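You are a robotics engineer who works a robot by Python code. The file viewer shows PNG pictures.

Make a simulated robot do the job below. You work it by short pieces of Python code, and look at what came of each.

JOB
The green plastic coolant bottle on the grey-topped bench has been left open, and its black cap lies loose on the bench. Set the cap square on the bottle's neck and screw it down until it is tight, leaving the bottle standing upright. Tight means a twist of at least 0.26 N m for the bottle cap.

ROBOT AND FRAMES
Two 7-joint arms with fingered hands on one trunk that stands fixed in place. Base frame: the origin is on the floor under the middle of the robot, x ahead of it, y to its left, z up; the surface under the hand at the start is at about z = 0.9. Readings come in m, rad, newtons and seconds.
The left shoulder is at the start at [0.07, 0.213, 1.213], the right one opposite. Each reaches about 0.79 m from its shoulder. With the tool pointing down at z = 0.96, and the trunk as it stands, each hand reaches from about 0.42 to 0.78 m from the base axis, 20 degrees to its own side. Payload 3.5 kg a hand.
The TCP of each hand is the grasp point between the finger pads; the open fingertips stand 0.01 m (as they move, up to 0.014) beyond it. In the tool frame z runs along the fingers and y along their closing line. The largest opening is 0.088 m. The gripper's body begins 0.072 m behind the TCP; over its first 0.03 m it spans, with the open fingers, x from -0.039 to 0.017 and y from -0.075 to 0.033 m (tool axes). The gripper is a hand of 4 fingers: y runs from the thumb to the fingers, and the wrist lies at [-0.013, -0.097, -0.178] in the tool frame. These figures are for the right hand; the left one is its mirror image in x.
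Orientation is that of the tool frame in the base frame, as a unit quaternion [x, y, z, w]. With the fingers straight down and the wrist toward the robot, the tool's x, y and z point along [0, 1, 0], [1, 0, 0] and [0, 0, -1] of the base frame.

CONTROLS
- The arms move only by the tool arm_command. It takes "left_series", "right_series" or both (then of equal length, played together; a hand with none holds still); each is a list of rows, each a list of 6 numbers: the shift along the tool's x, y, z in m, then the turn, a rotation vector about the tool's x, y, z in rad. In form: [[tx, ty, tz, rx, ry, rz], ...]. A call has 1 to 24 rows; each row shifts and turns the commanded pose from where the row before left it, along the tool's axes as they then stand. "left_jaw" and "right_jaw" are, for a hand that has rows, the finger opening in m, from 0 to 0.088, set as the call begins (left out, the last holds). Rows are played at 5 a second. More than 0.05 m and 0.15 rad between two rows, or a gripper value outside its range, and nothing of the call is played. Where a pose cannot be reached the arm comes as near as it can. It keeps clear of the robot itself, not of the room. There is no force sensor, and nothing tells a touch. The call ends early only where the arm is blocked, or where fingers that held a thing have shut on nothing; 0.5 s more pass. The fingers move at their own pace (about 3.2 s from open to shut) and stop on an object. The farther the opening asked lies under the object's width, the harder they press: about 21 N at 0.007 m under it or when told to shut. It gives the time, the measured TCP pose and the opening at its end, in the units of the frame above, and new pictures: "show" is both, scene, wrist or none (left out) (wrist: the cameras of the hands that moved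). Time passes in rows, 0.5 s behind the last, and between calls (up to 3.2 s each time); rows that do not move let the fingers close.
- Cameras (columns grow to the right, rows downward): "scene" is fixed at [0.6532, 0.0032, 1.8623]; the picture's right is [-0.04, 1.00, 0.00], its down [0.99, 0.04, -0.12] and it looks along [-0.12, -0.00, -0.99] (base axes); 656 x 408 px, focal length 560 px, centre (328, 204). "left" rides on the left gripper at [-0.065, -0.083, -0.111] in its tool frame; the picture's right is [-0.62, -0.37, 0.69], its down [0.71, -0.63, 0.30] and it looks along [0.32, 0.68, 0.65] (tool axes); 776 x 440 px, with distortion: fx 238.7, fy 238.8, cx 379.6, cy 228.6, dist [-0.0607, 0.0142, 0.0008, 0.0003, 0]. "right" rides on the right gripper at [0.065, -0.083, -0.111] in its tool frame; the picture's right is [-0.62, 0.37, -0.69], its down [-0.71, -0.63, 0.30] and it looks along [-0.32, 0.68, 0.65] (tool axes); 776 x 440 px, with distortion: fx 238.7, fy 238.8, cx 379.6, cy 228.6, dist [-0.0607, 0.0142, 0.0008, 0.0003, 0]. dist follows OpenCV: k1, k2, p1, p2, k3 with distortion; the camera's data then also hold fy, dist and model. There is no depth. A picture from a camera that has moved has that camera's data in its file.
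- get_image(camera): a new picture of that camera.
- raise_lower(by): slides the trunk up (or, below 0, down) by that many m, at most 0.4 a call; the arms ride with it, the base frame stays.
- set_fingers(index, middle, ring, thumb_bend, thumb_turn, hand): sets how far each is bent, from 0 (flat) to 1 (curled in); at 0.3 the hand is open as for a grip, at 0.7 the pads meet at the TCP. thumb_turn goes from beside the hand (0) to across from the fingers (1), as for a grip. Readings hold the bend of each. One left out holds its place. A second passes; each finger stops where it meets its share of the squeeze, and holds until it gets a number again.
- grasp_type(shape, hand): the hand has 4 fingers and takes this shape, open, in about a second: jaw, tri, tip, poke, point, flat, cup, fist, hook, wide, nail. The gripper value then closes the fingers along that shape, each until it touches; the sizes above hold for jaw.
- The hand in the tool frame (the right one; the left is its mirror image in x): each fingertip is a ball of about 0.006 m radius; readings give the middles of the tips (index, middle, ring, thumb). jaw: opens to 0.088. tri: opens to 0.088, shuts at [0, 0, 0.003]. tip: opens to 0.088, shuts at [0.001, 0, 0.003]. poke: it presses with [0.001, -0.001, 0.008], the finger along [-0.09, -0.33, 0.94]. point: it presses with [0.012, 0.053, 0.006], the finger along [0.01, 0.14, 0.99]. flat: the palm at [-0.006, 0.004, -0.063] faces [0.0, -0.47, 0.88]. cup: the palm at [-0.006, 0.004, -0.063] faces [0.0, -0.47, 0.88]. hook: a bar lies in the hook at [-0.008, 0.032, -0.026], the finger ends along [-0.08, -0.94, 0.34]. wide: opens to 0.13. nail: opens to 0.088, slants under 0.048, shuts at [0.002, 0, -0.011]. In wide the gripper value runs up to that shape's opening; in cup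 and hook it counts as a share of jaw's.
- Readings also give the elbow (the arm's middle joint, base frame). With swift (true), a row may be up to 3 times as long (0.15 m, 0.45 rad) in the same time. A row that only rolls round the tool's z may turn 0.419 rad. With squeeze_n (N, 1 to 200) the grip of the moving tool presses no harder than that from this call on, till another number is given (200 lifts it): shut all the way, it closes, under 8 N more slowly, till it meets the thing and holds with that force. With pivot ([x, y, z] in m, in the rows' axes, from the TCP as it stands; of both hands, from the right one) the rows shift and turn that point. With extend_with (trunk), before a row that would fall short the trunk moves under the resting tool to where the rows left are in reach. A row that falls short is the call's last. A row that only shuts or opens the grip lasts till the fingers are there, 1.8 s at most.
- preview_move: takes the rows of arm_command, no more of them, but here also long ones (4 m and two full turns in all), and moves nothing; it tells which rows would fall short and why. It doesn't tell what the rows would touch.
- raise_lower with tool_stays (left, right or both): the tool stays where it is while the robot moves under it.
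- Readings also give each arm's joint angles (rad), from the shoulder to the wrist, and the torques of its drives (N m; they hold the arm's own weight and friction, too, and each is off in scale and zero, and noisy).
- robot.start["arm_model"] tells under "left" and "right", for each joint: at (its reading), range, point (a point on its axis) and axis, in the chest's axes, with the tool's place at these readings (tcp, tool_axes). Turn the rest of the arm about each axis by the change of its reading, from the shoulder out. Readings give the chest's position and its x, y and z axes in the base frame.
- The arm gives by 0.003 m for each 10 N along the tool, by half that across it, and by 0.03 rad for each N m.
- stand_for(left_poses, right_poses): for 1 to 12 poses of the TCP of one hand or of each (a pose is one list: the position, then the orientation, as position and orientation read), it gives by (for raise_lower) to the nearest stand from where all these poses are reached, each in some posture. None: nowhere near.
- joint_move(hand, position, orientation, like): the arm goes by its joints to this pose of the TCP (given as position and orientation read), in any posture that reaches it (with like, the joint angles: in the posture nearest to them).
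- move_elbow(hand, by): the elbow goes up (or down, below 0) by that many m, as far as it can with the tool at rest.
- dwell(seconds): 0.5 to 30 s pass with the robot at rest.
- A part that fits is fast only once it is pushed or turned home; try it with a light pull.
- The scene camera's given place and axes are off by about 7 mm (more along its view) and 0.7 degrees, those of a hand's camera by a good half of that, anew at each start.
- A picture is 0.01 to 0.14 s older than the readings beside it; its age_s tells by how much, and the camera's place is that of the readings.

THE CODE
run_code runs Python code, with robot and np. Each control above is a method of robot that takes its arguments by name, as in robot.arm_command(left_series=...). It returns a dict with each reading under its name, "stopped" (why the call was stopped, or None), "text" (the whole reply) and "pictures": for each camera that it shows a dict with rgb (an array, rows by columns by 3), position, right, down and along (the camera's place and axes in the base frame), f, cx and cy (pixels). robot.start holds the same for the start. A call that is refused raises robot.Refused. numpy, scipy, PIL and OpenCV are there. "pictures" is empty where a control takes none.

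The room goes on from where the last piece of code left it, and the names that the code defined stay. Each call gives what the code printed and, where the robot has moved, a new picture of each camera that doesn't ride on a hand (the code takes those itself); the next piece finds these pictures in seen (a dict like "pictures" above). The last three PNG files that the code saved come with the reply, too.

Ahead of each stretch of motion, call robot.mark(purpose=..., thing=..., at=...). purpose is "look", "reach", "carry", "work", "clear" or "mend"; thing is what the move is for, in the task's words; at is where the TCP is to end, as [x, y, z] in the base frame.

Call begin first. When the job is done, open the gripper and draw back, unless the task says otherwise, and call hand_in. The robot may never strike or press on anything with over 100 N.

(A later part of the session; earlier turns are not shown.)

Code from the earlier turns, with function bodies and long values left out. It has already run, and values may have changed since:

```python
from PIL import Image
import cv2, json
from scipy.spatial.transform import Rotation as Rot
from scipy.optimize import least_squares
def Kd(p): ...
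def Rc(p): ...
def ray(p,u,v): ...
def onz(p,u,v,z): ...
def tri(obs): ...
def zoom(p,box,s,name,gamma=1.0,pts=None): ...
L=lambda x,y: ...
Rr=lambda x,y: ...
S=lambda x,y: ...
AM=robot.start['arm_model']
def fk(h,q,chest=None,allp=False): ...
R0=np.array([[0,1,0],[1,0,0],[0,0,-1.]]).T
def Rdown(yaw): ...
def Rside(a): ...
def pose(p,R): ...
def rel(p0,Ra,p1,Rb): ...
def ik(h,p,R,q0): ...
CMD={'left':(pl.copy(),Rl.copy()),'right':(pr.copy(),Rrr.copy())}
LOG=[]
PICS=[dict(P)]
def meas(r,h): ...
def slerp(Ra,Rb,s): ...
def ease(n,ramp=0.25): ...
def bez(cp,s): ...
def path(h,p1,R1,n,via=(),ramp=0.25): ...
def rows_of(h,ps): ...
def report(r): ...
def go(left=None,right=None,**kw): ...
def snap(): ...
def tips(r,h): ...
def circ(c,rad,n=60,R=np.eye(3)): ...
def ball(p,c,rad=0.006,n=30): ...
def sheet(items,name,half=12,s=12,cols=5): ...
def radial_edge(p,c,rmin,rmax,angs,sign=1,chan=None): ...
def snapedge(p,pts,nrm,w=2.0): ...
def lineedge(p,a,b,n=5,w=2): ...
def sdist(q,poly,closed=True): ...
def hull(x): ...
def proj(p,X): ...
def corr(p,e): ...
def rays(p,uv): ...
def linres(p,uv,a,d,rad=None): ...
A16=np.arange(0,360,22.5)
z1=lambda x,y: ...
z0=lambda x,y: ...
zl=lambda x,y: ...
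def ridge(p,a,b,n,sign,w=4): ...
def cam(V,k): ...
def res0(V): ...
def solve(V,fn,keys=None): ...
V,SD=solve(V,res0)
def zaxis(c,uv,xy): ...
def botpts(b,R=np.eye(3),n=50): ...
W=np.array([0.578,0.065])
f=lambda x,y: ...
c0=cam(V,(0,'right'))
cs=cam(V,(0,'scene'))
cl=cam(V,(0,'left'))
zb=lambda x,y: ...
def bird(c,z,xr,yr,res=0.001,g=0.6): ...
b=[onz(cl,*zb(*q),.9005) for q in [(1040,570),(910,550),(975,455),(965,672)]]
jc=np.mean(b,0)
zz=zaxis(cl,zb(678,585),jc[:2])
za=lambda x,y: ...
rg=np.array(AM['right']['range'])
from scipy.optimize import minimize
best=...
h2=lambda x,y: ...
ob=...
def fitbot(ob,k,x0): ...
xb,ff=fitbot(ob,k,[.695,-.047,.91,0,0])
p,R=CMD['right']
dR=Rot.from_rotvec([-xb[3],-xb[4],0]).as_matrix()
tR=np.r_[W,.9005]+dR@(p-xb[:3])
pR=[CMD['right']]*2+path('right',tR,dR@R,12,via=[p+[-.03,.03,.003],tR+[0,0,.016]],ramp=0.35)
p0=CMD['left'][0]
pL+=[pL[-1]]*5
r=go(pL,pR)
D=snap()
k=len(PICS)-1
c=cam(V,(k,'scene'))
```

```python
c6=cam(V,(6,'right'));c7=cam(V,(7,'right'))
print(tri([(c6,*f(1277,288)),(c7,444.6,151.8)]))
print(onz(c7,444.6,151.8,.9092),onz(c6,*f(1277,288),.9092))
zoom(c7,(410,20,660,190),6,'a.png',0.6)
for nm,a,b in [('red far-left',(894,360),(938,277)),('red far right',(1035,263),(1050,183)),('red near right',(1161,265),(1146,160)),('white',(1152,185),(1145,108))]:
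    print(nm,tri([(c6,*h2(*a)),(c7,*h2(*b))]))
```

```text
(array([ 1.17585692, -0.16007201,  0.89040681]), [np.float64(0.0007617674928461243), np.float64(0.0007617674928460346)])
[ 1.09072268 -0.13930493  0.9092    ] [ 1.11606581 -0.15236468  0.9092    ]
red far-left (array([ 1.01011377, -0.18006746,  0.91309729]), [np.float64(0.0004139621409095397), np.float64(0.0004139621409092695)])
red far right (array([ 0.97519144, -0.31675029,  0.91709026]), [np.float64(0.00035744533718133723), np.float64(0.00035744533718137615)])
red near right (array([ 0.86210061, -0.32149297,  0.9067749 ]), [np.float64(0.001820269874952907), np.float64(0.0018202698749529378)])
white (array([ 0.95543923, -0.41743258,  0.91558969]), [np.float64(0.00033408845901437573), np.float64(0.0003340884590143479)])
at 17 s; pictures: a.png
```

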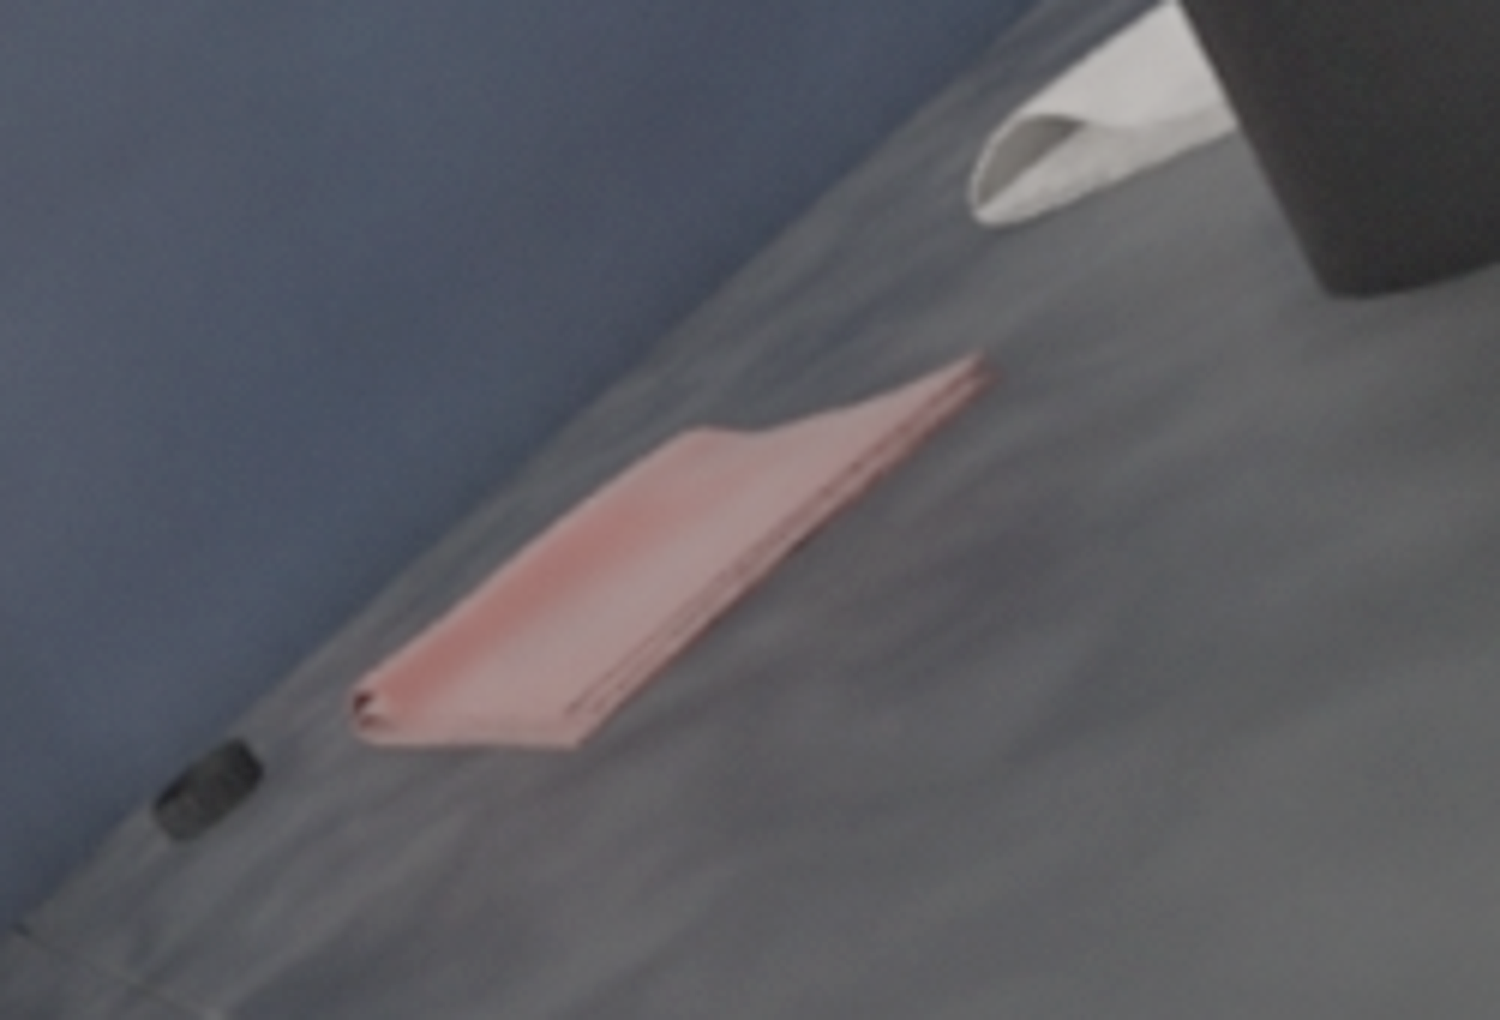

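```python
GRIP_W=(CMD['right'][0].copy(),CMD['right'][1].copy())
def camat(h,p,R):
    c=cam(V,(1,h)); p1,R1=meas(LOG[0],h); q=dict(c); T=R@R1.T
    q['position']=np.array(p)+T@(c['position']-p1)
    for n in ('right','down','along'): q[n]=T@c[n]
    return q
def Ry(a): return Rot.from_euler('y',a,degrees=True).as_matrix()
def Rz(a): return Rot.from_euler('z',a,degrees=True).as_matrix()
def Rx(a): return Rot.from_euler('x',a,degrees=True).as_matrix()
RB=Rz(0)@Ry(-20)@Rx(10)@R0; pB=np.array([.79,-.19,1.07])
cc=camat('right',pB,RB); print(cc['position'],proj(cc,[[1.1,-.15,.91],[1.0,-.18,.91],[.85,-.17,.91],[1,-.32,.91]]))
p,R=CMD['right']; sv=CMD['right']
p1=p-0.06*R[:,2]+[0,0,.005]
a=path('right',p1,R,4,ramp=.01); CMD['right']=a[-1]
b=path('right',pB,RB,15,via=[p1-0.09*R[:,2]+[0,0,.04],[.6,-.17,1.11]],ramp=.12); CMD['right']=sv
rr=rows_of('right',a+b); print(np.abs(np.linalg.norm(np.array(rr)[:,3:],axis=1)).max())
pv=robot.preview_move(right_series=rr);print(pv['text'])
if 'every row is in reach' in pv['text']:
    robot.mark(purpose='clear',thing='green coolant bottle',at=p1.tolist())
    r=go(right=[CMD['right']],right_jaw=0.125)
    robot.mark(purpose='look',thing='black cap',at=pB.tolist())
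    r=go(right=a+b)
    D=snap(); k=len(PICS)-1; c=cam(V,(k,'right')); u=proj(c,[1.1,-.145,.91])[0].astype(int)
    zoom(c,(u[0]-50,u[1]-40,u[0]+50,u[1]+40),10,'left.png',0.5)
```

```text
[ 0.67314429 -0.14311237  1.15346832] [[332.43469419 210.95972078]
 [327.04364504 245.5415874 ]
 [275.36450401 307.30877266]
 [387.38129648 295.17296047]]
0.11415100474321756
every row is in reach
right fingertips at the last pose, as now bent (base frame): [[0.834, -0.185, 1.084], [0.831, -0.199, 1.079], [0.831, -0.213, 1.079], [0.746, -0.19, 1.051]]
t 18.9 stopped None chest [0.0045, 0.0007, 1.2102]
left [0.5591 0.3402 1.1692] err mm [-0.9  0.2 -0.8] rot err(base) [-0.0016 -0.0037  0.0017] w 0.0273 bend [0.57, 0.57, 0.95, 0.58, 1.0]
   tips [[-0.0076, 0.02, 0.0039], [0.0089, 0.0206, 0.0027], [0.0211, -0.0054, -0.0472], [-0.0005, -0.0209, 0.0029]]
   q [2.587, 0.468, 0.546, 1.571, 1.173, -0.211, 0.007] tau [11.03, -3.54, 4.11, -4.57, -0.07, 0.42, 0.13] elbow [0.234, 0.3323, 1.4275]
right [0.5806 0.0625 0.9949] err mm [ 1.3  0.3 -0.9] rot err(base) [-0.0064 -0.0031  0.0016] w 0.1255 bend [0.15, 0.17, 0.15, 0.0, 1.0]
   tips [[0.0051, 0.0677, -0.0104], [-0.0099, 0.0676, -0.0089], [-0.0237, 0.0676, -0.0123], [0.0001, -0.0684, -0.0117]]
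   q [1.267, 0.155, 0.82, 1.463, -1.257, 0.951, -0.433] tau [13.43, 0.3, 5.03, 0.38, -0.98, -0.3, -0.07] elbow [0.3444, -0.2353, 1.1055]
t 23.9 stopped None chest [0.005, -0.0, 1.2105]
left [0.56   0.3392 1.1705] err mm [ 0.  -0.8  0.5] rot err(base) [-0.0016 -0.0037  0.0017] w 0.0273 bend [0.57, 0.57, 0.95, 0.58, 1.0]
   tips [[-0.0076, 0.02, 0.0039], [0.0089, 0.0206, 0.0027], [0.0211, -0.0054, -0.0472], [-0.0005, -0.0209, 0.0029]]
   q [2.588, 0.468, 0.546, 1.573, 1.175, -0.211, 0.009] tau [10.66, -4.1, 4.06, -4.56, -0.06, 0.42, 0.12] elbow [0.2326, 0.3337, 1.429]
right [ 0.7901 -0.1896  1.07  ] err mm [0.1 0.4 0. ] rot err(base) [-0.0017 -0.002  -0.0011] w 0.1255 bend [0.15, 0.17, 0.15, 0.0, 1.0]
   tips [[0.0051, 0.0677, -0.0104], [-0.0099, 0.0676, -0.0089], [-0.0237, 0.0676, -0.0123], [0.0001, -0.0684, -0.0117]]
   q [1.873, 0.264, 0.677, 0.784, 0.243, -0.136, -0.543] tau [16.91, -0.21, 3.59, -4.47, -0.74, 0.48, 0.06] elbow [0.355, -0.271, 1.2778]
at 24 s; pictures: scene, right.png, left.png
```

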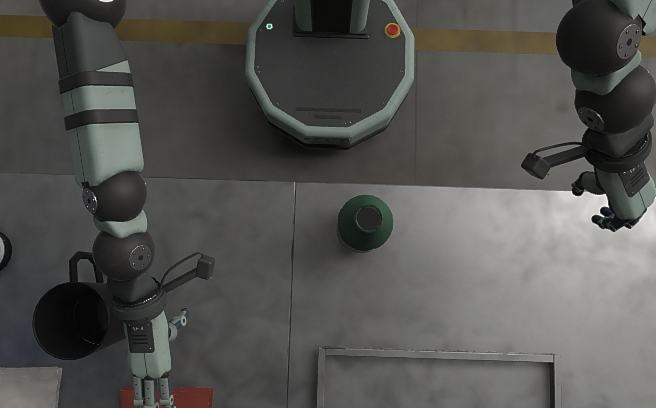

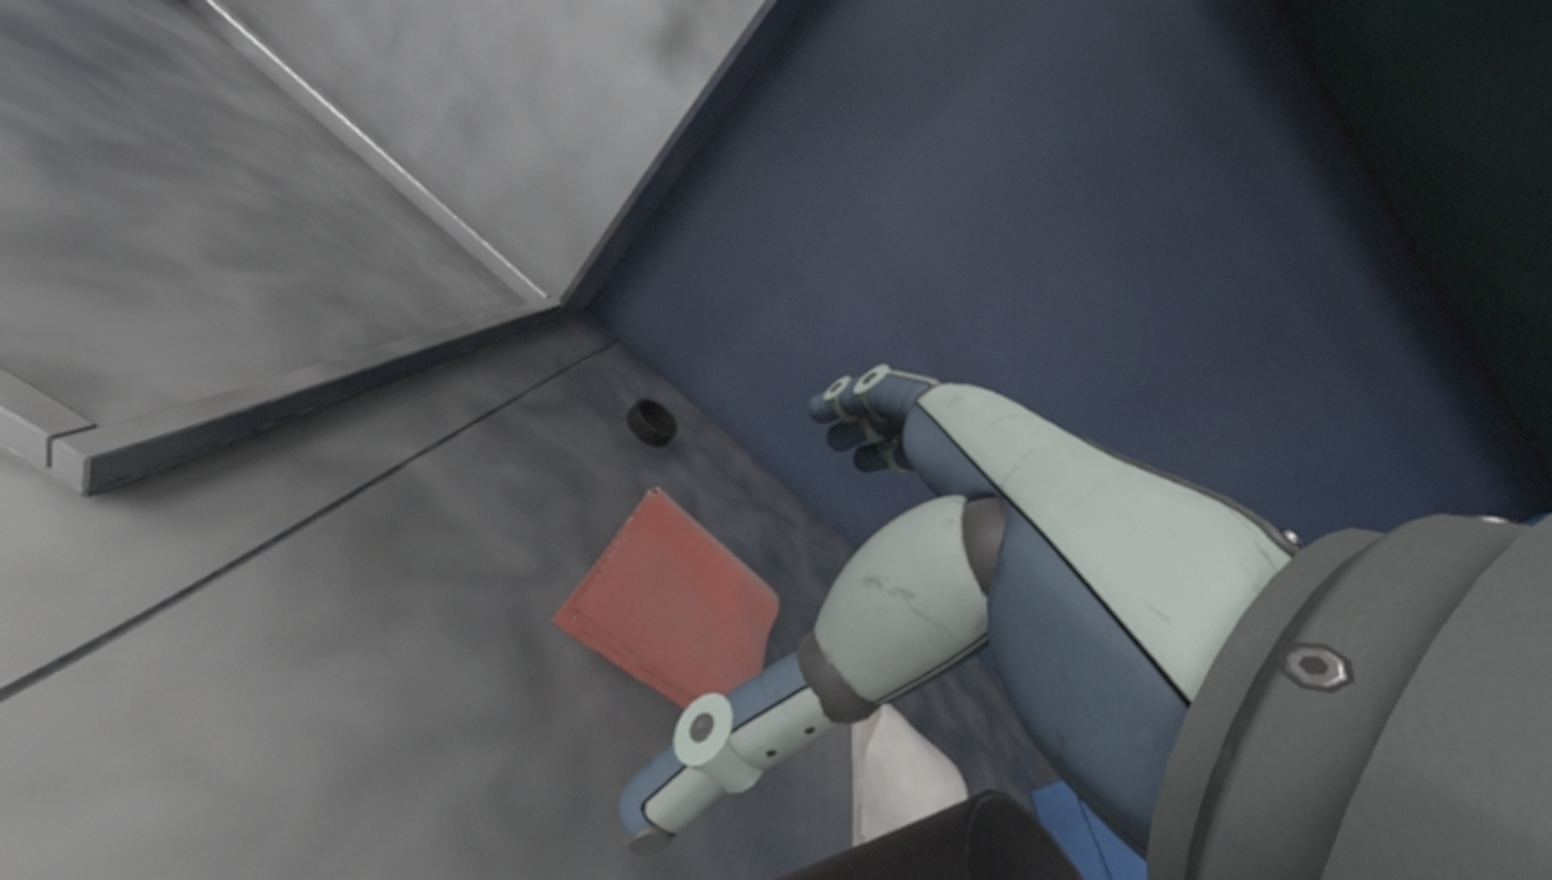

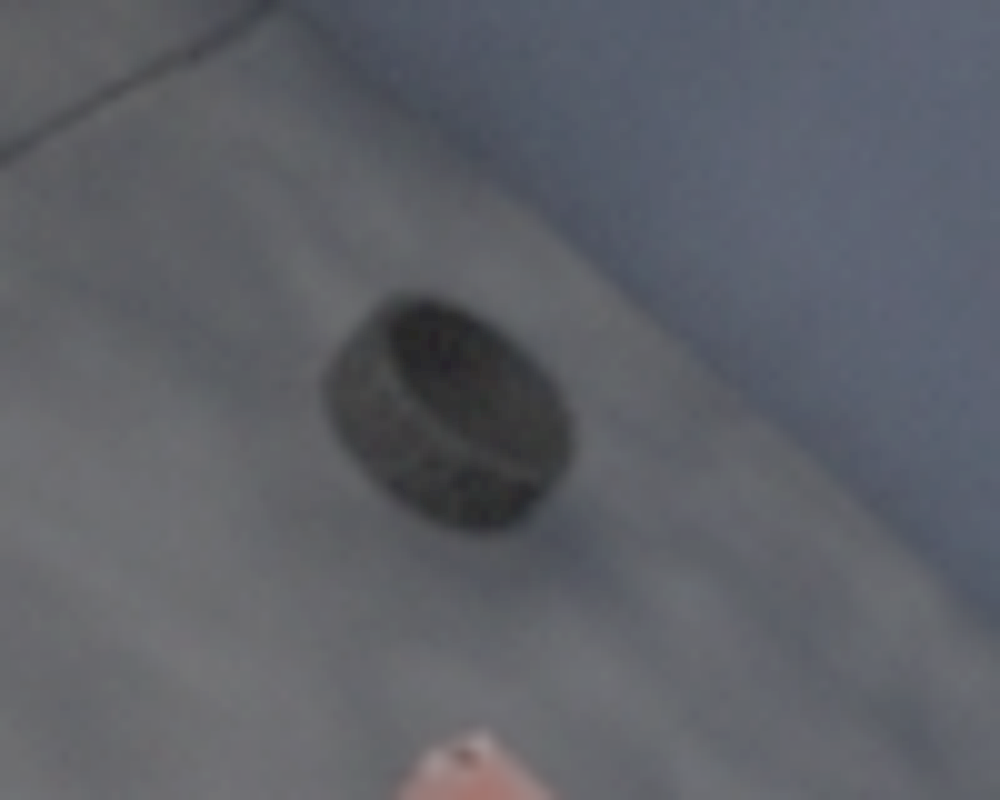

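```python
c8=cam(V,(8,'right'))
q=radial_edge(c8,(u[0]-50+44.9,u[1]-40+41.2),8,16,A16)
s=least_squares(lambda x:sdist(q,hull(proj(c8,np.vstack([circ([x[0],x[1],.9005],.0241),circ([x[0],x[1],.918],.0241)])))),[1.1,-.14]);print(s.x,np.round(s.fun,1))
print(tri([(c8,*q.mean(0)),(c7,444.6,151.8)]))
CAP=s.x
Image.fromarray(bird(c8,.903,(.7,1.22),(-.6,.1),.0006)).save('a.png')
Image.fromarray(bird(c0,.903,(.4,1.22),(-1.2,.1),.001)).save('b.png')
Image.fromarray(bird(cl,.903,(.4,1.22),(-.1,1.2),.001)).save('c.png')
for nm,tp in [('tcp',[0,0,0]),('pinch end',[0,0,.009]),('open tips',[-.009,.053,.008]),('flat',[-.009,.094,-.018])]:
    def F(q):
        p,R=fk('right',q,[0.005,0,1.0]); return np.linalg.norm(p+R@tp-[*CAP,.93])
    s=minimize(F,best.x,bounds=rg); print(nm,s.fun,np.round(s.x,2))
```

```text
[ 1.08496729 -0.13816889] [ 0.2  0.2 -0.1  0.3  0.2  0.2 -0.   0.2  0.3  0.2 -0.2  0.2  0.4  0.2
  0.2  0.1]
(array([ 1.08163898, -0.13742034,  0.91100953]), [np.float64(0.00043825005870054334), np.float64(0.0004382500587005813)])
tcp 0.2234448340475013 [ 1.58 -0.01  0.72  0.2   0.    0.26 -0.4 ]
pinch end 0.21551217805449777 [ 1.58 -0.01  0.72  0.2   0.    0.28 -0.34]
open tips 0.18759473221847708 [ 1.57 -0.01  0.73  0.2   0.02  0.07 -0.4 ]
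flat 0.17735977738506226 [ 1.58 -0.01  0.72  0.2   0.   -0.13  0.06]
at 24 s; pictures: a.png, b.png, c.png
```

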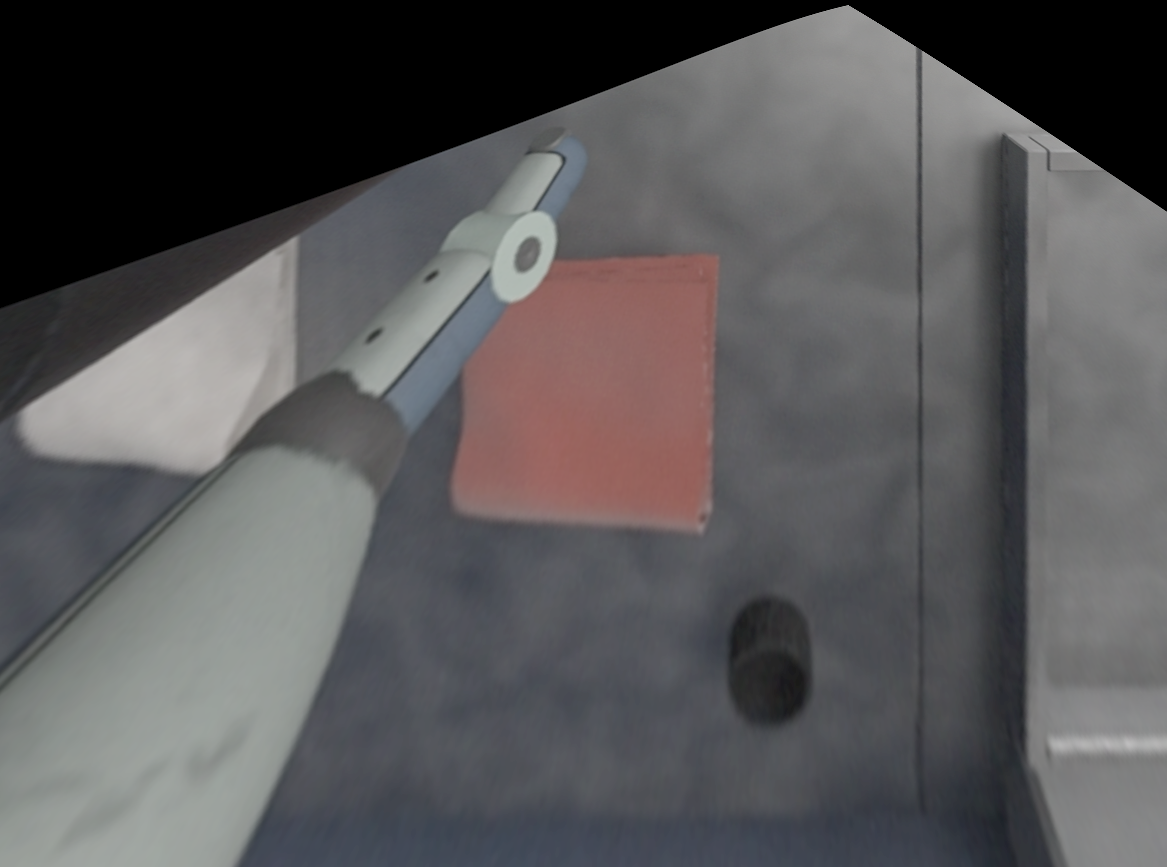

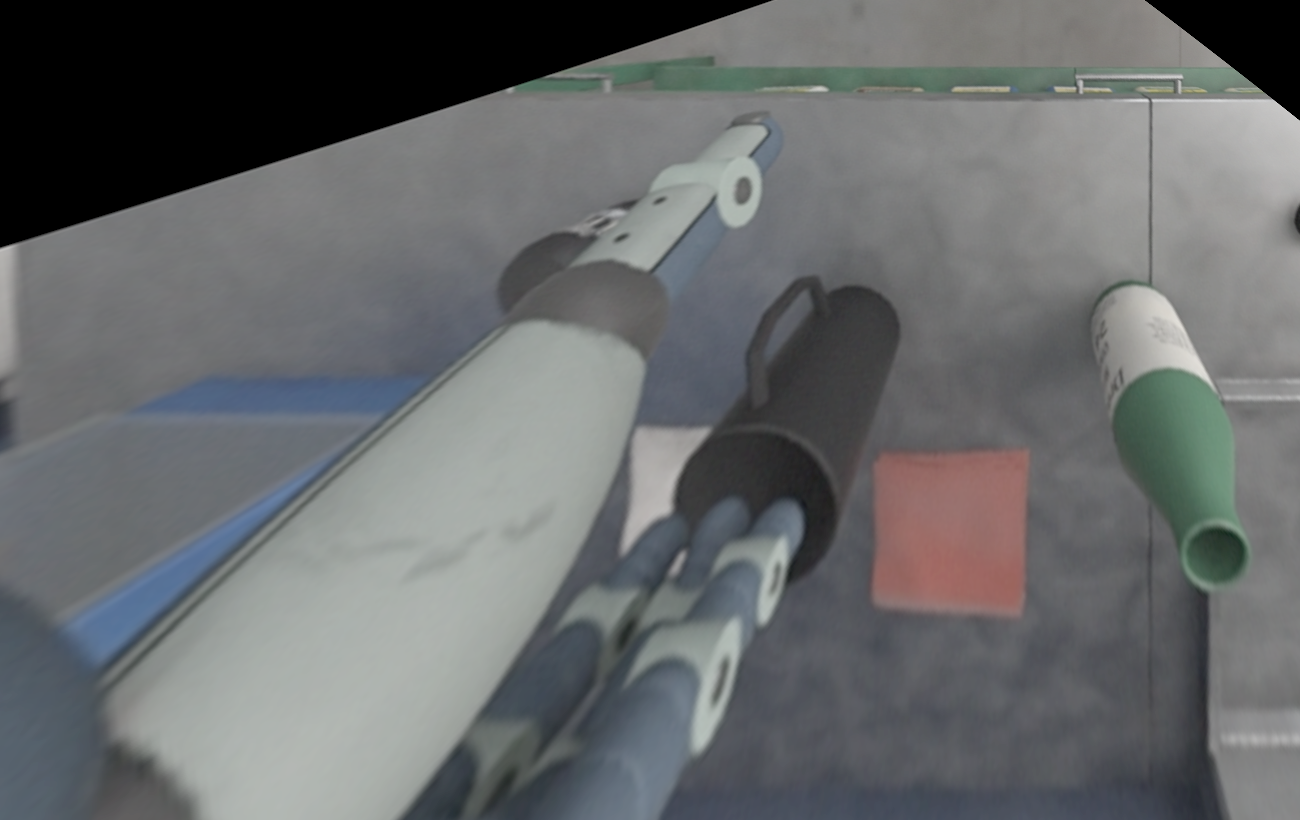

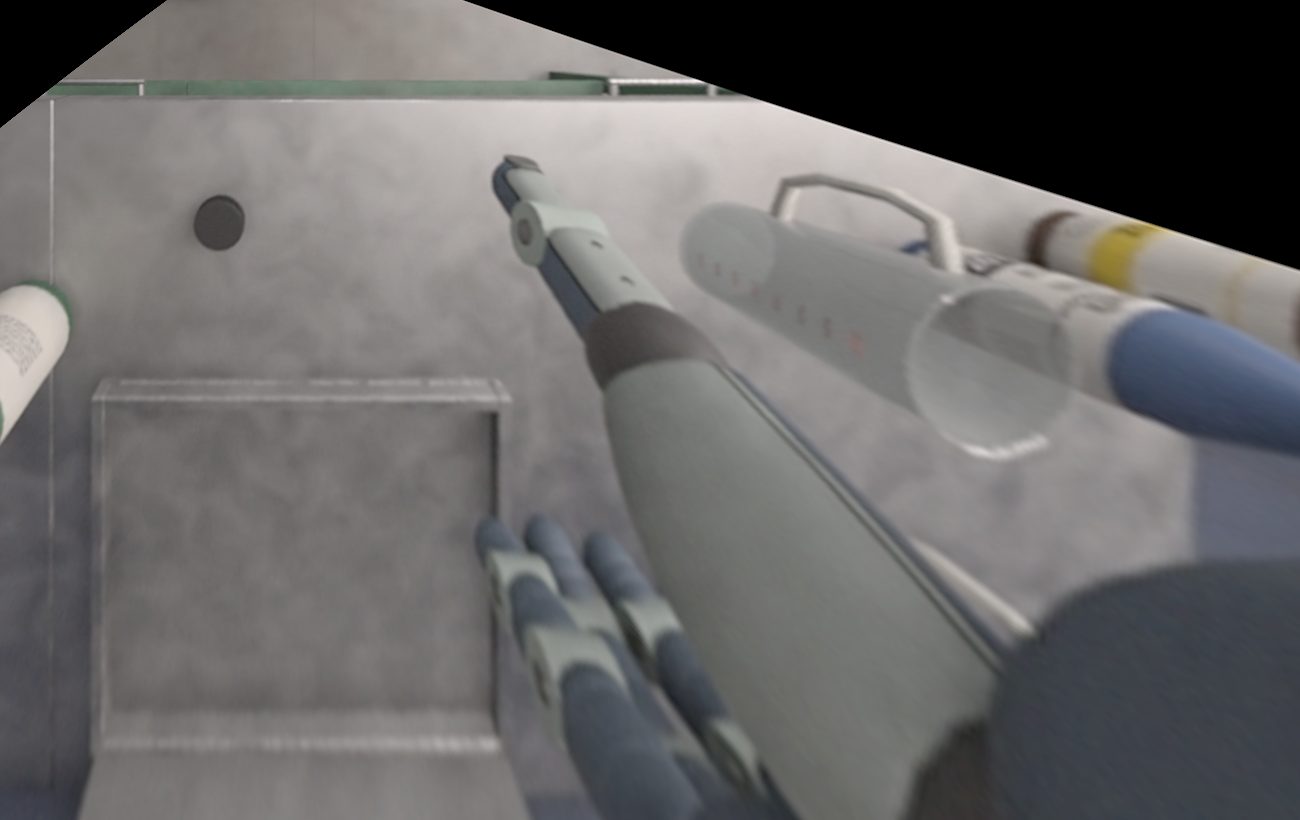

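```python
for pitch in (55,62,70,75):
  for z in (0.93,):
    for x in (0.84,0.85,0.855,0.86,0.865,0.87):
        R=Rz(4)@Ry(-pitch)@R0
        s=robot.stand_for(right_poses=[pose([x,-.155,z],R)])
        print(pitch,x,s['text'][:150])
```

```text
55 0.84 by: None
55 0.85 by: None
55 0.855 by: None
55 0.86 by: None
55 0.865 by: None
55 0.87 by: None
62 0.84 by: None
62 0.85 by: None
62 0.855 by: None
62 0.86 by: None
62 0.865 by: None
62 0.87 by: None
70 0.84 by: None
70 0.85 by: None
70 0.855 by: None
70 0.86 by: None
70 0.865 by: None
70 0.87 by: None
75 0.84 by: None
75 0.85 by: None
75 0.855 by: None
75 0.86 by: None
75 0.865 by: None
75 0.87 by: None
at 24 s; pictures: scene
```

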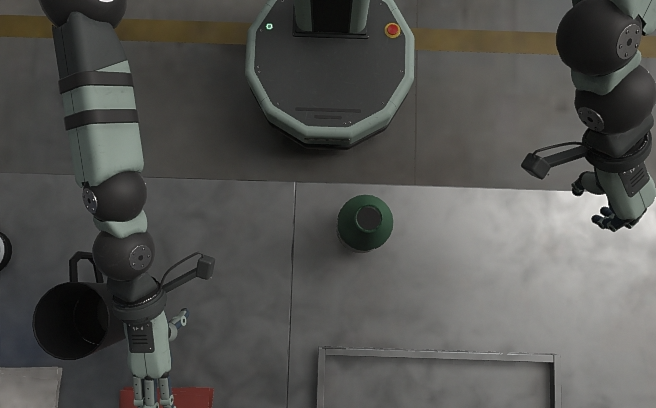

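```python
zoom(PICS[3]['right'],(425,35,665,215),6,'a.png',0.8)
zoom(PICS[8]['right'],(265,230,505,440),6,'b.png',0.7)
zoom(PICS[1]['right'],(385,145,515,250),10,'c.png',0.8)
```

```text
at 24 s; pictures: a.png, b.png, c.png
```

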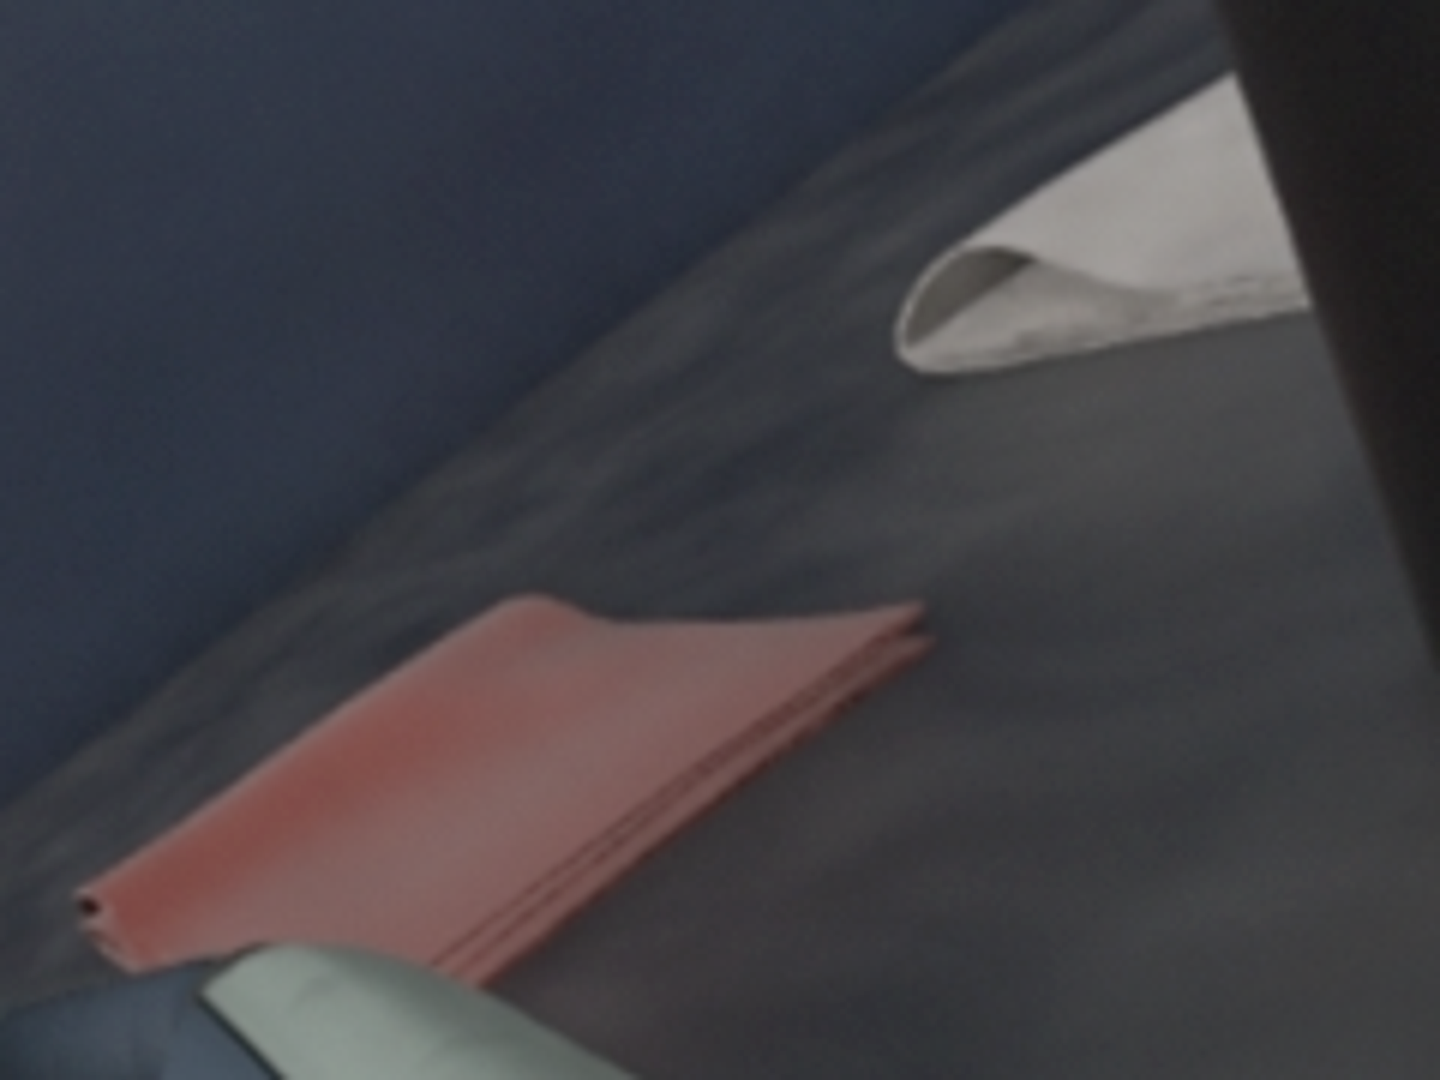

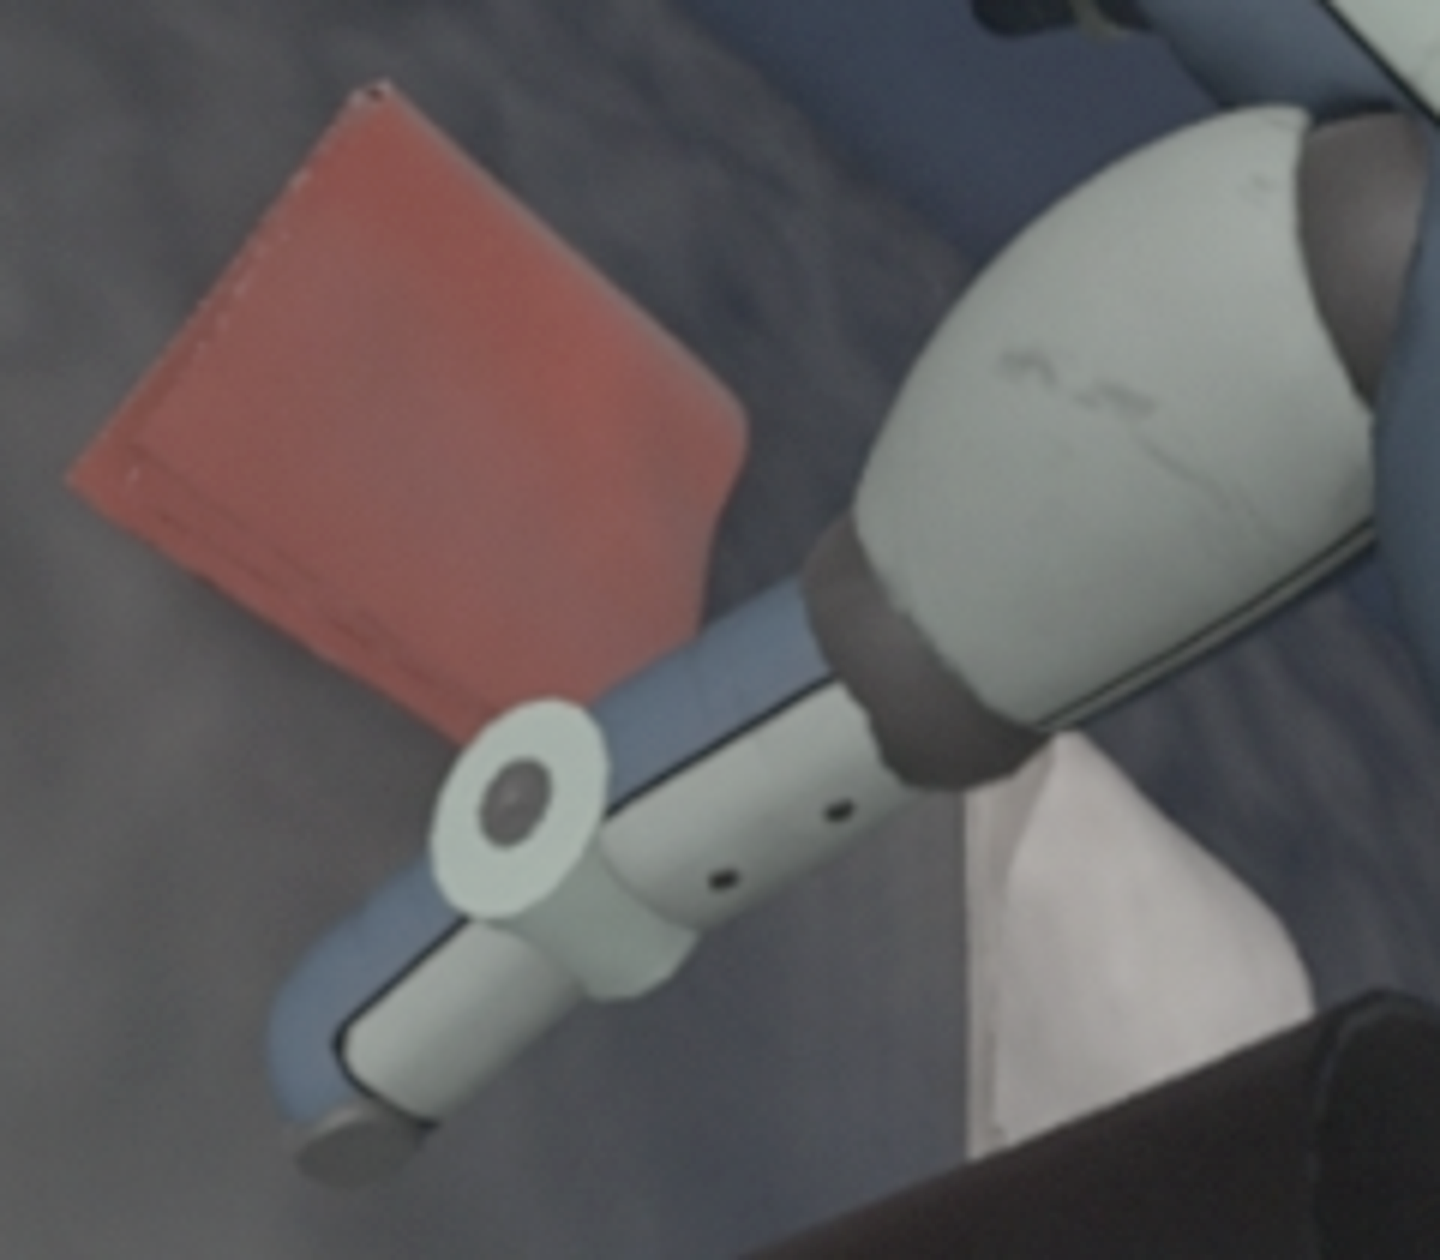

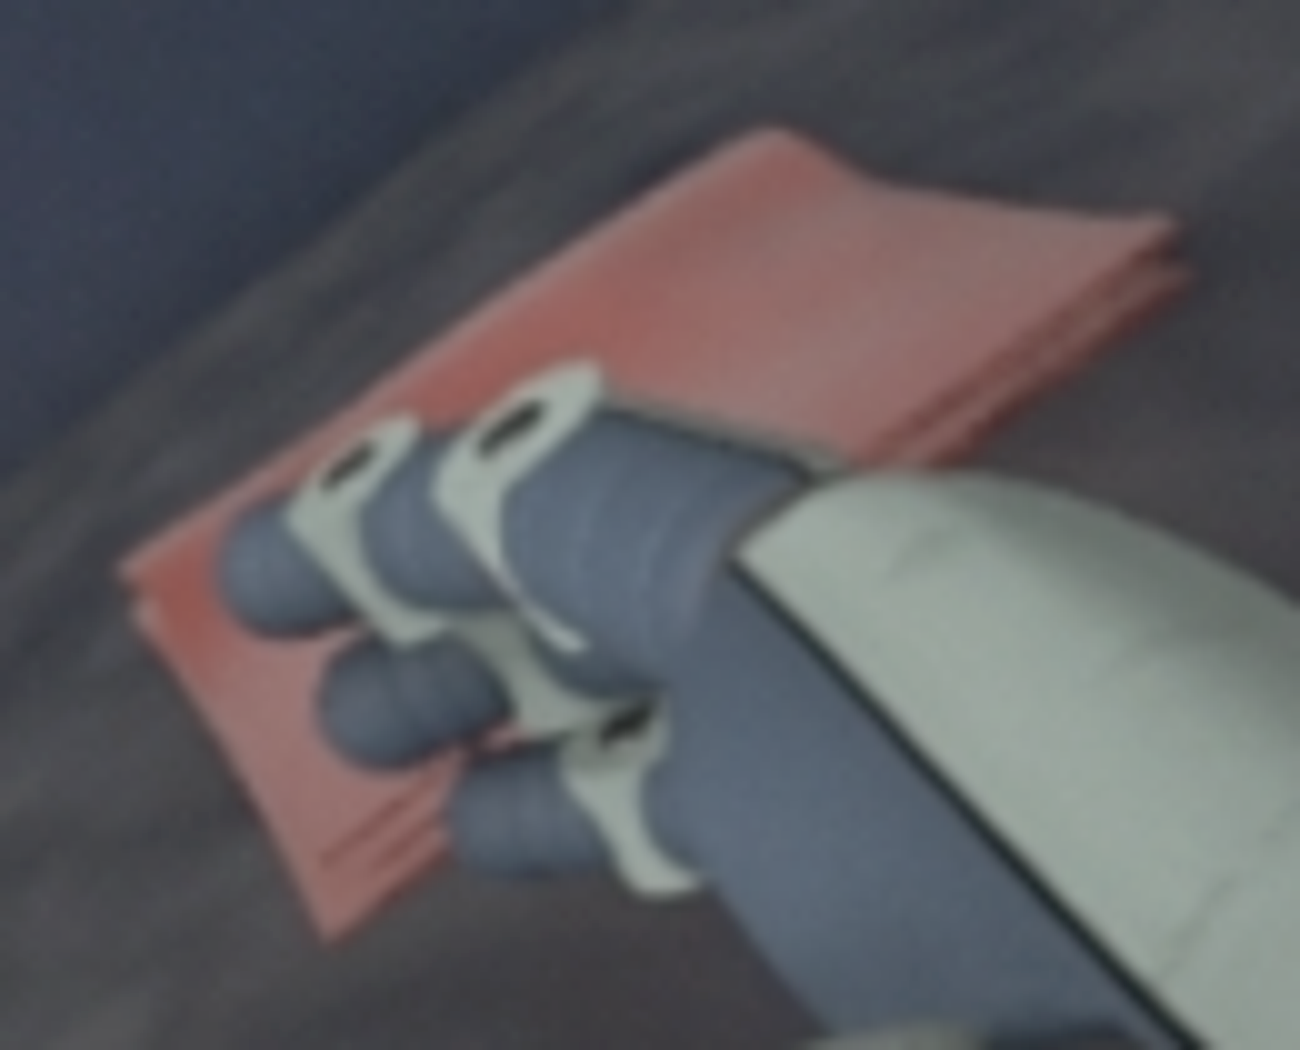

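```python
p,R=CMD['right']
for z,pitch in ((1.2,62),(1.13,56)):
    for x in (0.82,0.83,0.84,0.85,0.855,0.86,0.865,0.87,0.9):
        R1=Rz(4)@Ry(-pitch)@R0
        s=robot.preview_move(right_series=[rel(p,R,[x,-.155,z],R1)])
        print(z,x,s['text'][:170].replace('\n',' | '))
for x in (.7,.78,.8,.81,.82,.83):
    print(x,robot.stand_for(right_poses=[pose([x,-.155,.93],Rz(4)@Ry(-50)@R0)])['text'])
```

```text
1.2 0.82 every row is in reach | right fingertips at the last pose, as now bent (base frame): [[0.842, -0.148, 1.264], [0.844, -0.163, 1.264], [0.843, -0.178, 1.265], [0.778, -0.158
1.2 0.83 every row is in reach | right fingertips at the last pose, as now bent (base frame): [[0.852, -0.149, 1.265], [0.854, -0.163, 1.264], [0.853, -0.178, 1.266], [0.788, -0.158
1.2 0.84 every row is in reach | right fingertips at the last pose, as now bent (base frame): [[0.862, -0.149, 1.265], [0.864, -0.163, 1.264], [0.862, -0.178, 1.265], [0.798, -0.158
1.2 0.85 every row is in reach | right fingertips at the last pose, as now bent (base frame): [[0.872, -0.149, 1.265], [0.874, -0.163, 1.264], [0.873, -0.178, 1.265], [0.808, -0.158
1.2 0.855 every row is in reach | right fingertips at the last pose, as now bent (base frame): [[0.877, -0.149, 1.265], [0.879, -0.164, 1.264], [0.878, -0.178, 1.265], [0.813, -0.158
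1.2 0.86 every row is in reach | right fingertips at the last pose, as now bent (base frame): [[0.882, -0.149, 1.265], [0.884, -0.164, 1.264], [0.883, -0.178, 1.265], [0.818, -0.158
1.2 0.865 every row is in reach | right fingertips at the last pose, as now bent (base frame): [[0.887, -0.149, 1.265], [0.889, -0.164, 1.264], [0.887, -0.178, 1.266], [0.823, -0.158
1.2 0.87 right hand would fall short: row 1 (row 1: the arm is stretched; short by 0.008 m and 0.035 rad; no clear posture reaches the last pose from here; with extend_with the ro
1.2 0.9 right hand would fall short: row 1 (row 1: the arm is stretched; short by 0.067 m and 0.297 rad; no clear posture reaches the last pose from here; with extend_with the ro
1.13 0.82 every row is in reach | right fingertips at the last pose, as now bent (base frame): [[0.849, -0.148, 1.192], [0.851, -0.163, 1.191], [0.849, -0.177, 1.193], [0.772, -0.158
1.13 0.83 every row is in reach | right fingertips at the last pose, as now bent (base frame): [[0.859, -0.148, 1.192], [0.861, -0.163, 1.191], [0.859, -0.177, 1.193], [0.782, -0.158
1.13 0.84 every row is in reach | right fingertips at the last pose, as now bent (base frame): [[0.869, -0.148, 1.192], [0.871, -0.163, 1.191], [0.869, -0.177, 1.193], [0.792, -0.158
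1.13 0.85 every row is in reach | right fingertips at the last pose, as now bent (base frame): [[0.879, -0.148, 1.192], [0.881, -0.163, 1.191], [0.879, -0.177, 1.193], [0.802, -0.158
1.13 0.855 every row is in reach | right fingertips at the last pose, as now bent (base frame): [[0.884, -0.148, 1.192], [0.886, -0.163, 1.191], [0.884, -0.177, 1.193], [0.807, -0.158
1.13 0.86 every row is in reach | right fingertips at the last pose, as now bent (base frame): [[0.889, -0.148, 1.192], [0.891, -0.163, 1.191], [0.889, -0.177, 1.193], [0.812, -0.158
1.13 0.865 right hand would fall short: row 1 (row 1: the arm is stretched; short by 0.005 m and 0.035 rad; no clear posture reaches the last pose from here; with extend_with the ro
1.13 0.87 right hand would fall short: row 1 (row 1: the arm is stretched; short by 0.013 m and 0.087 rad; no clear posture reaches the last pose from here; with extend_with the ro
1.13 0.9 right hand would fall short: row 1 (row 1: the arm is stretched; short by 0.061 m and 0.297 rad; no clear posture reaches the last pose from here; with extend_with the ro
0.7 by: -0.1
0.78 by: -0.2
0.8 by: -0.2
0.81 by: -0.2
0.82 by: -0.2
0.83 by: None
at 24 s; pictures: scene
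```

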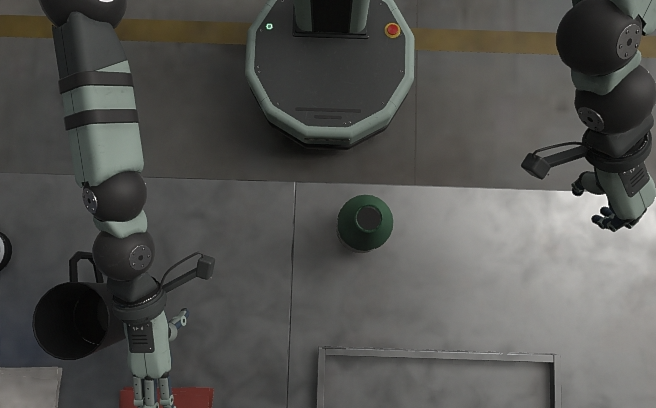

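```python
l7=cam(V,(7,'left')); l1=cam(V,(1,'left'))
a=zoom(l7,(320,75,410,175),8,None,.8); b=zoom(c7,(140,305,250,405),8,None,.8)
Image.fromarray(np.hstack([a,b])).save('a.png')
print('white top',tri([(l7,*h2(690,217)),(c7,*h2(345,673))]))
print('white base',tri([(l7,*h2(773,287)),(c7,*h2(452,740))]))
print('black top',tri([(cs,429/6,215+637/6),(c0,*za(412,582))]))
for z in (1.056,1.07,1.08): print(z,onz(cs,197/6,215+637/6,z),onz(cs,661/6,215+637/6,z))
print(onz(cs,852/6,215+580/6,.9005),onz(cs,690/6,215+412/6,.9005))
print('handle',tri([(cs,473/6,215+218/6),(c0,*za(300,778))]),tri([(cs,553/6,215+228/6),(c0,*za(232,790))]))
```

```text
white top (array([0.9449036 , 0.66729445, 1.06096821]), [np.float64(0.003669374495545589), np.float64(0.0036693744955454545)])
white base (array([0.95765386, 0.6844236 , 0.89760984]), [np.float64(0.0017580102065452889), np.float64(0.001758010206545409)])
black top (array([ 0.73671573, -0.35099367,  1.05557065]), [np.float64(0.0004473675515844383), np.float64(0.0004473675515844386)])
1.056 [ 0.73858221 -0.40500076  1.056     ] [ 0.73487183 -0.2955976   1.056     ]
1.07 [ 0.73710907 -0.39792027  1.07      ] [ 0.73346264 -0.29040288  1.07      ]
1.08 [ 0.73605682 -0.39286278  1.08      ] [ 0.73245608 -0.28669237  1.08      ]
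[ 0.73289808 -0.30073594  0.9005    ] [ 0.68753259 -0.35011816  0.9005    ]
handle (array([ 0.63678156, -0.3654655 ,  1.02053963]), [np.float64(0.0013818883047958324), np.float64(0.001381888304795964)]) (array([ 0.6379006 , -0.36496627,  0.9717934 ]), [np.float64(0.0009923989339781793), np.float64(0.0009923989339782268)])
at 24 s; pictures: a.png
```

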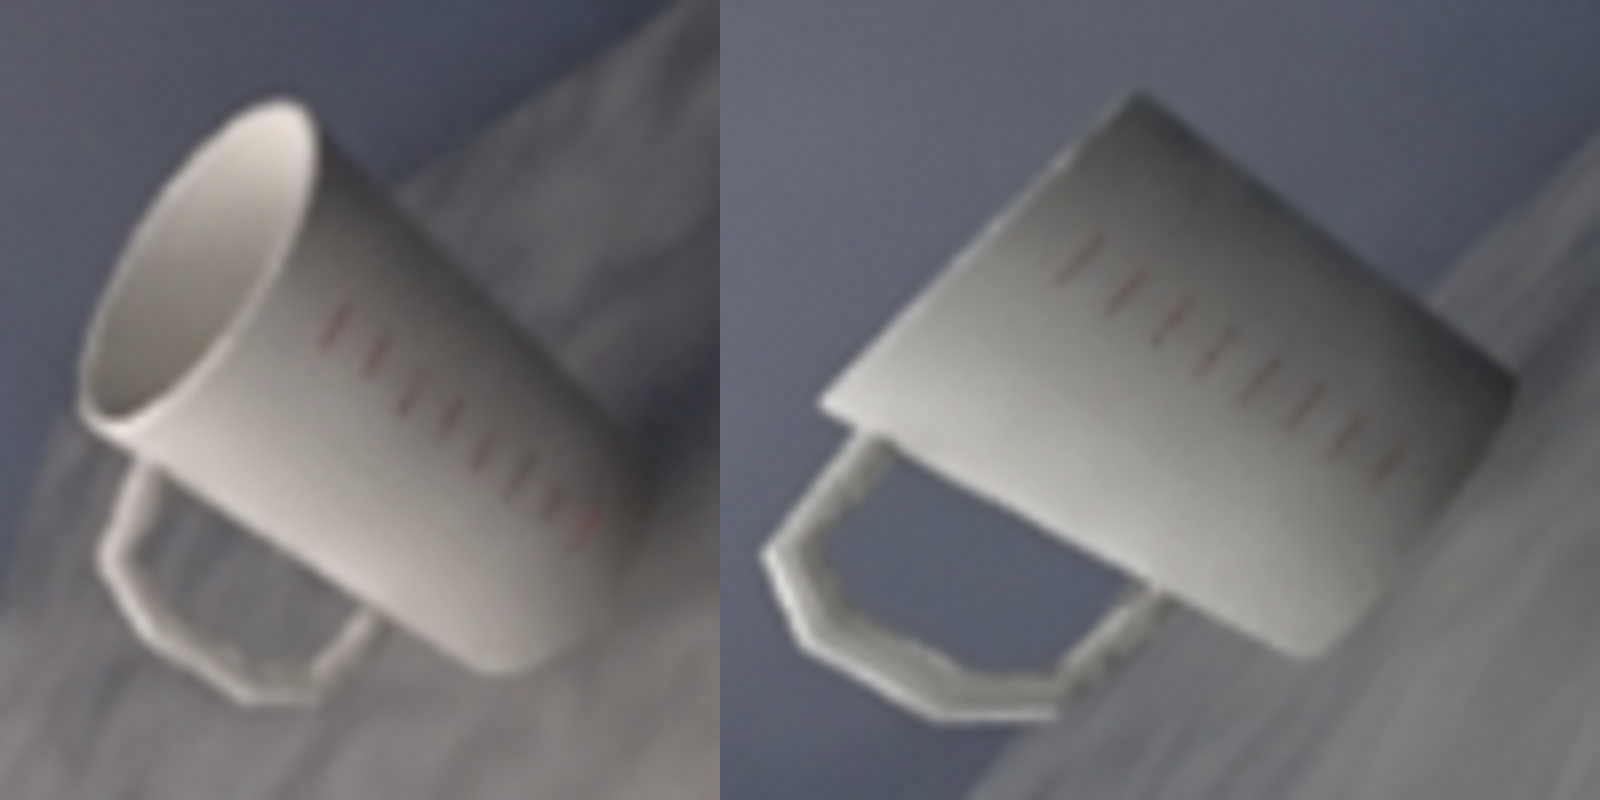

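```python
robot.mark(purpose='mend',thing='red rag, to fetch the black cap',at=[0.84,-0.18,0.9])
r=robot.set_fingers(index=0.25,middle=0.25,ring=0.25,thumb_bend=0.1,thumb_turn=0.0,hand='right'); report(r)
T=np.array(r['right_fingertips'])
RT=Rz(2)@Ry(-27)@R0
tipT=np.array([0.870,-0.195,0.955]); pT=tipT-RT@T[1]
for nm,q in [('i',T[0]),('m',T[1]),('r',T[2]),('t',T[3]),('cam',[.065,-.083,-.111]),('wrist',[-.013,-.097,-.178])]: print(nm,np.round(pT+RT@q,3))
print(robot.preview_move(right_series=rows_of('right',[(pT+[0,0,.19],RT),(pT+[0,0,.14],RT)]))['text'])
```

```text
t 25.2 stopped None chest [0.0044, 0.0012, 1.2119]
left [0.5602 0.3393 1.1704] err mm [ 0.2 -0.7  0.4] rot err(base) [-0.0016 -0.0037  0.0017] w 0.0273 bend [0.57, 0.57, 0.95, 0.58, 1.0]
   tips [[-0.0076, 0.02, 0.0039], [0.0089, 0.0206, 0.0027], [0.0211, -0.0054, -0.0472], [-0.0005, -0.0209, 0.0029]]
   q [2.588, 0.468, 0.546, 1.573, 1.175, -0.211, 0.009] tau [10.99, -3.47, 3.92, -4.44, -0.06, 0.41, 0.12] elbow [0.2326, 0.3337, 1.429]
right [ 0.7904 -0.1891  1.0695] err mm [ 0.4  0.9 -0.5] rot err(base) [-0.0017 -0.002  -0.0011] w 0.1061 bend [0.25, 0.25, 0.25, 0.02, 0.78]
   tips [[0.0056, 0.0544, -0.0012], [-0.0099, 0.0575, 0.0022], [-0.0244, 0.0556, -0.0018], [0.028, -0.0642, -0.0083]]
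   q [1.871, 0.262, 0.677, 0.78, 0.243, -0.136, -0.543] tau [17.53, 0.21, 3.34, -4.58, -0.73, 0.53, 0.04] elbow [0.3534, -0.2723, 1.2756]
i [ 0.865 -0.18   0.957]
m [ 0.87  -0.195  0.955]
r [ 0.867 -0.21   0.958]
t [ 0.756 -0.161  0.909]
cam [ 0.691 -0.126  0.992]
wrist [ 0.651 -0.206  1.045]
every row is in reach
right fingertips at the last pose, as now bent (base frame): [[0.865, -0.179, 1.095], [0.869, -0.195, 1.095], [0.867, -0.209, 1.098], [0.756, -0.161, 1.049]]
at 25 s; pictures: scene
```

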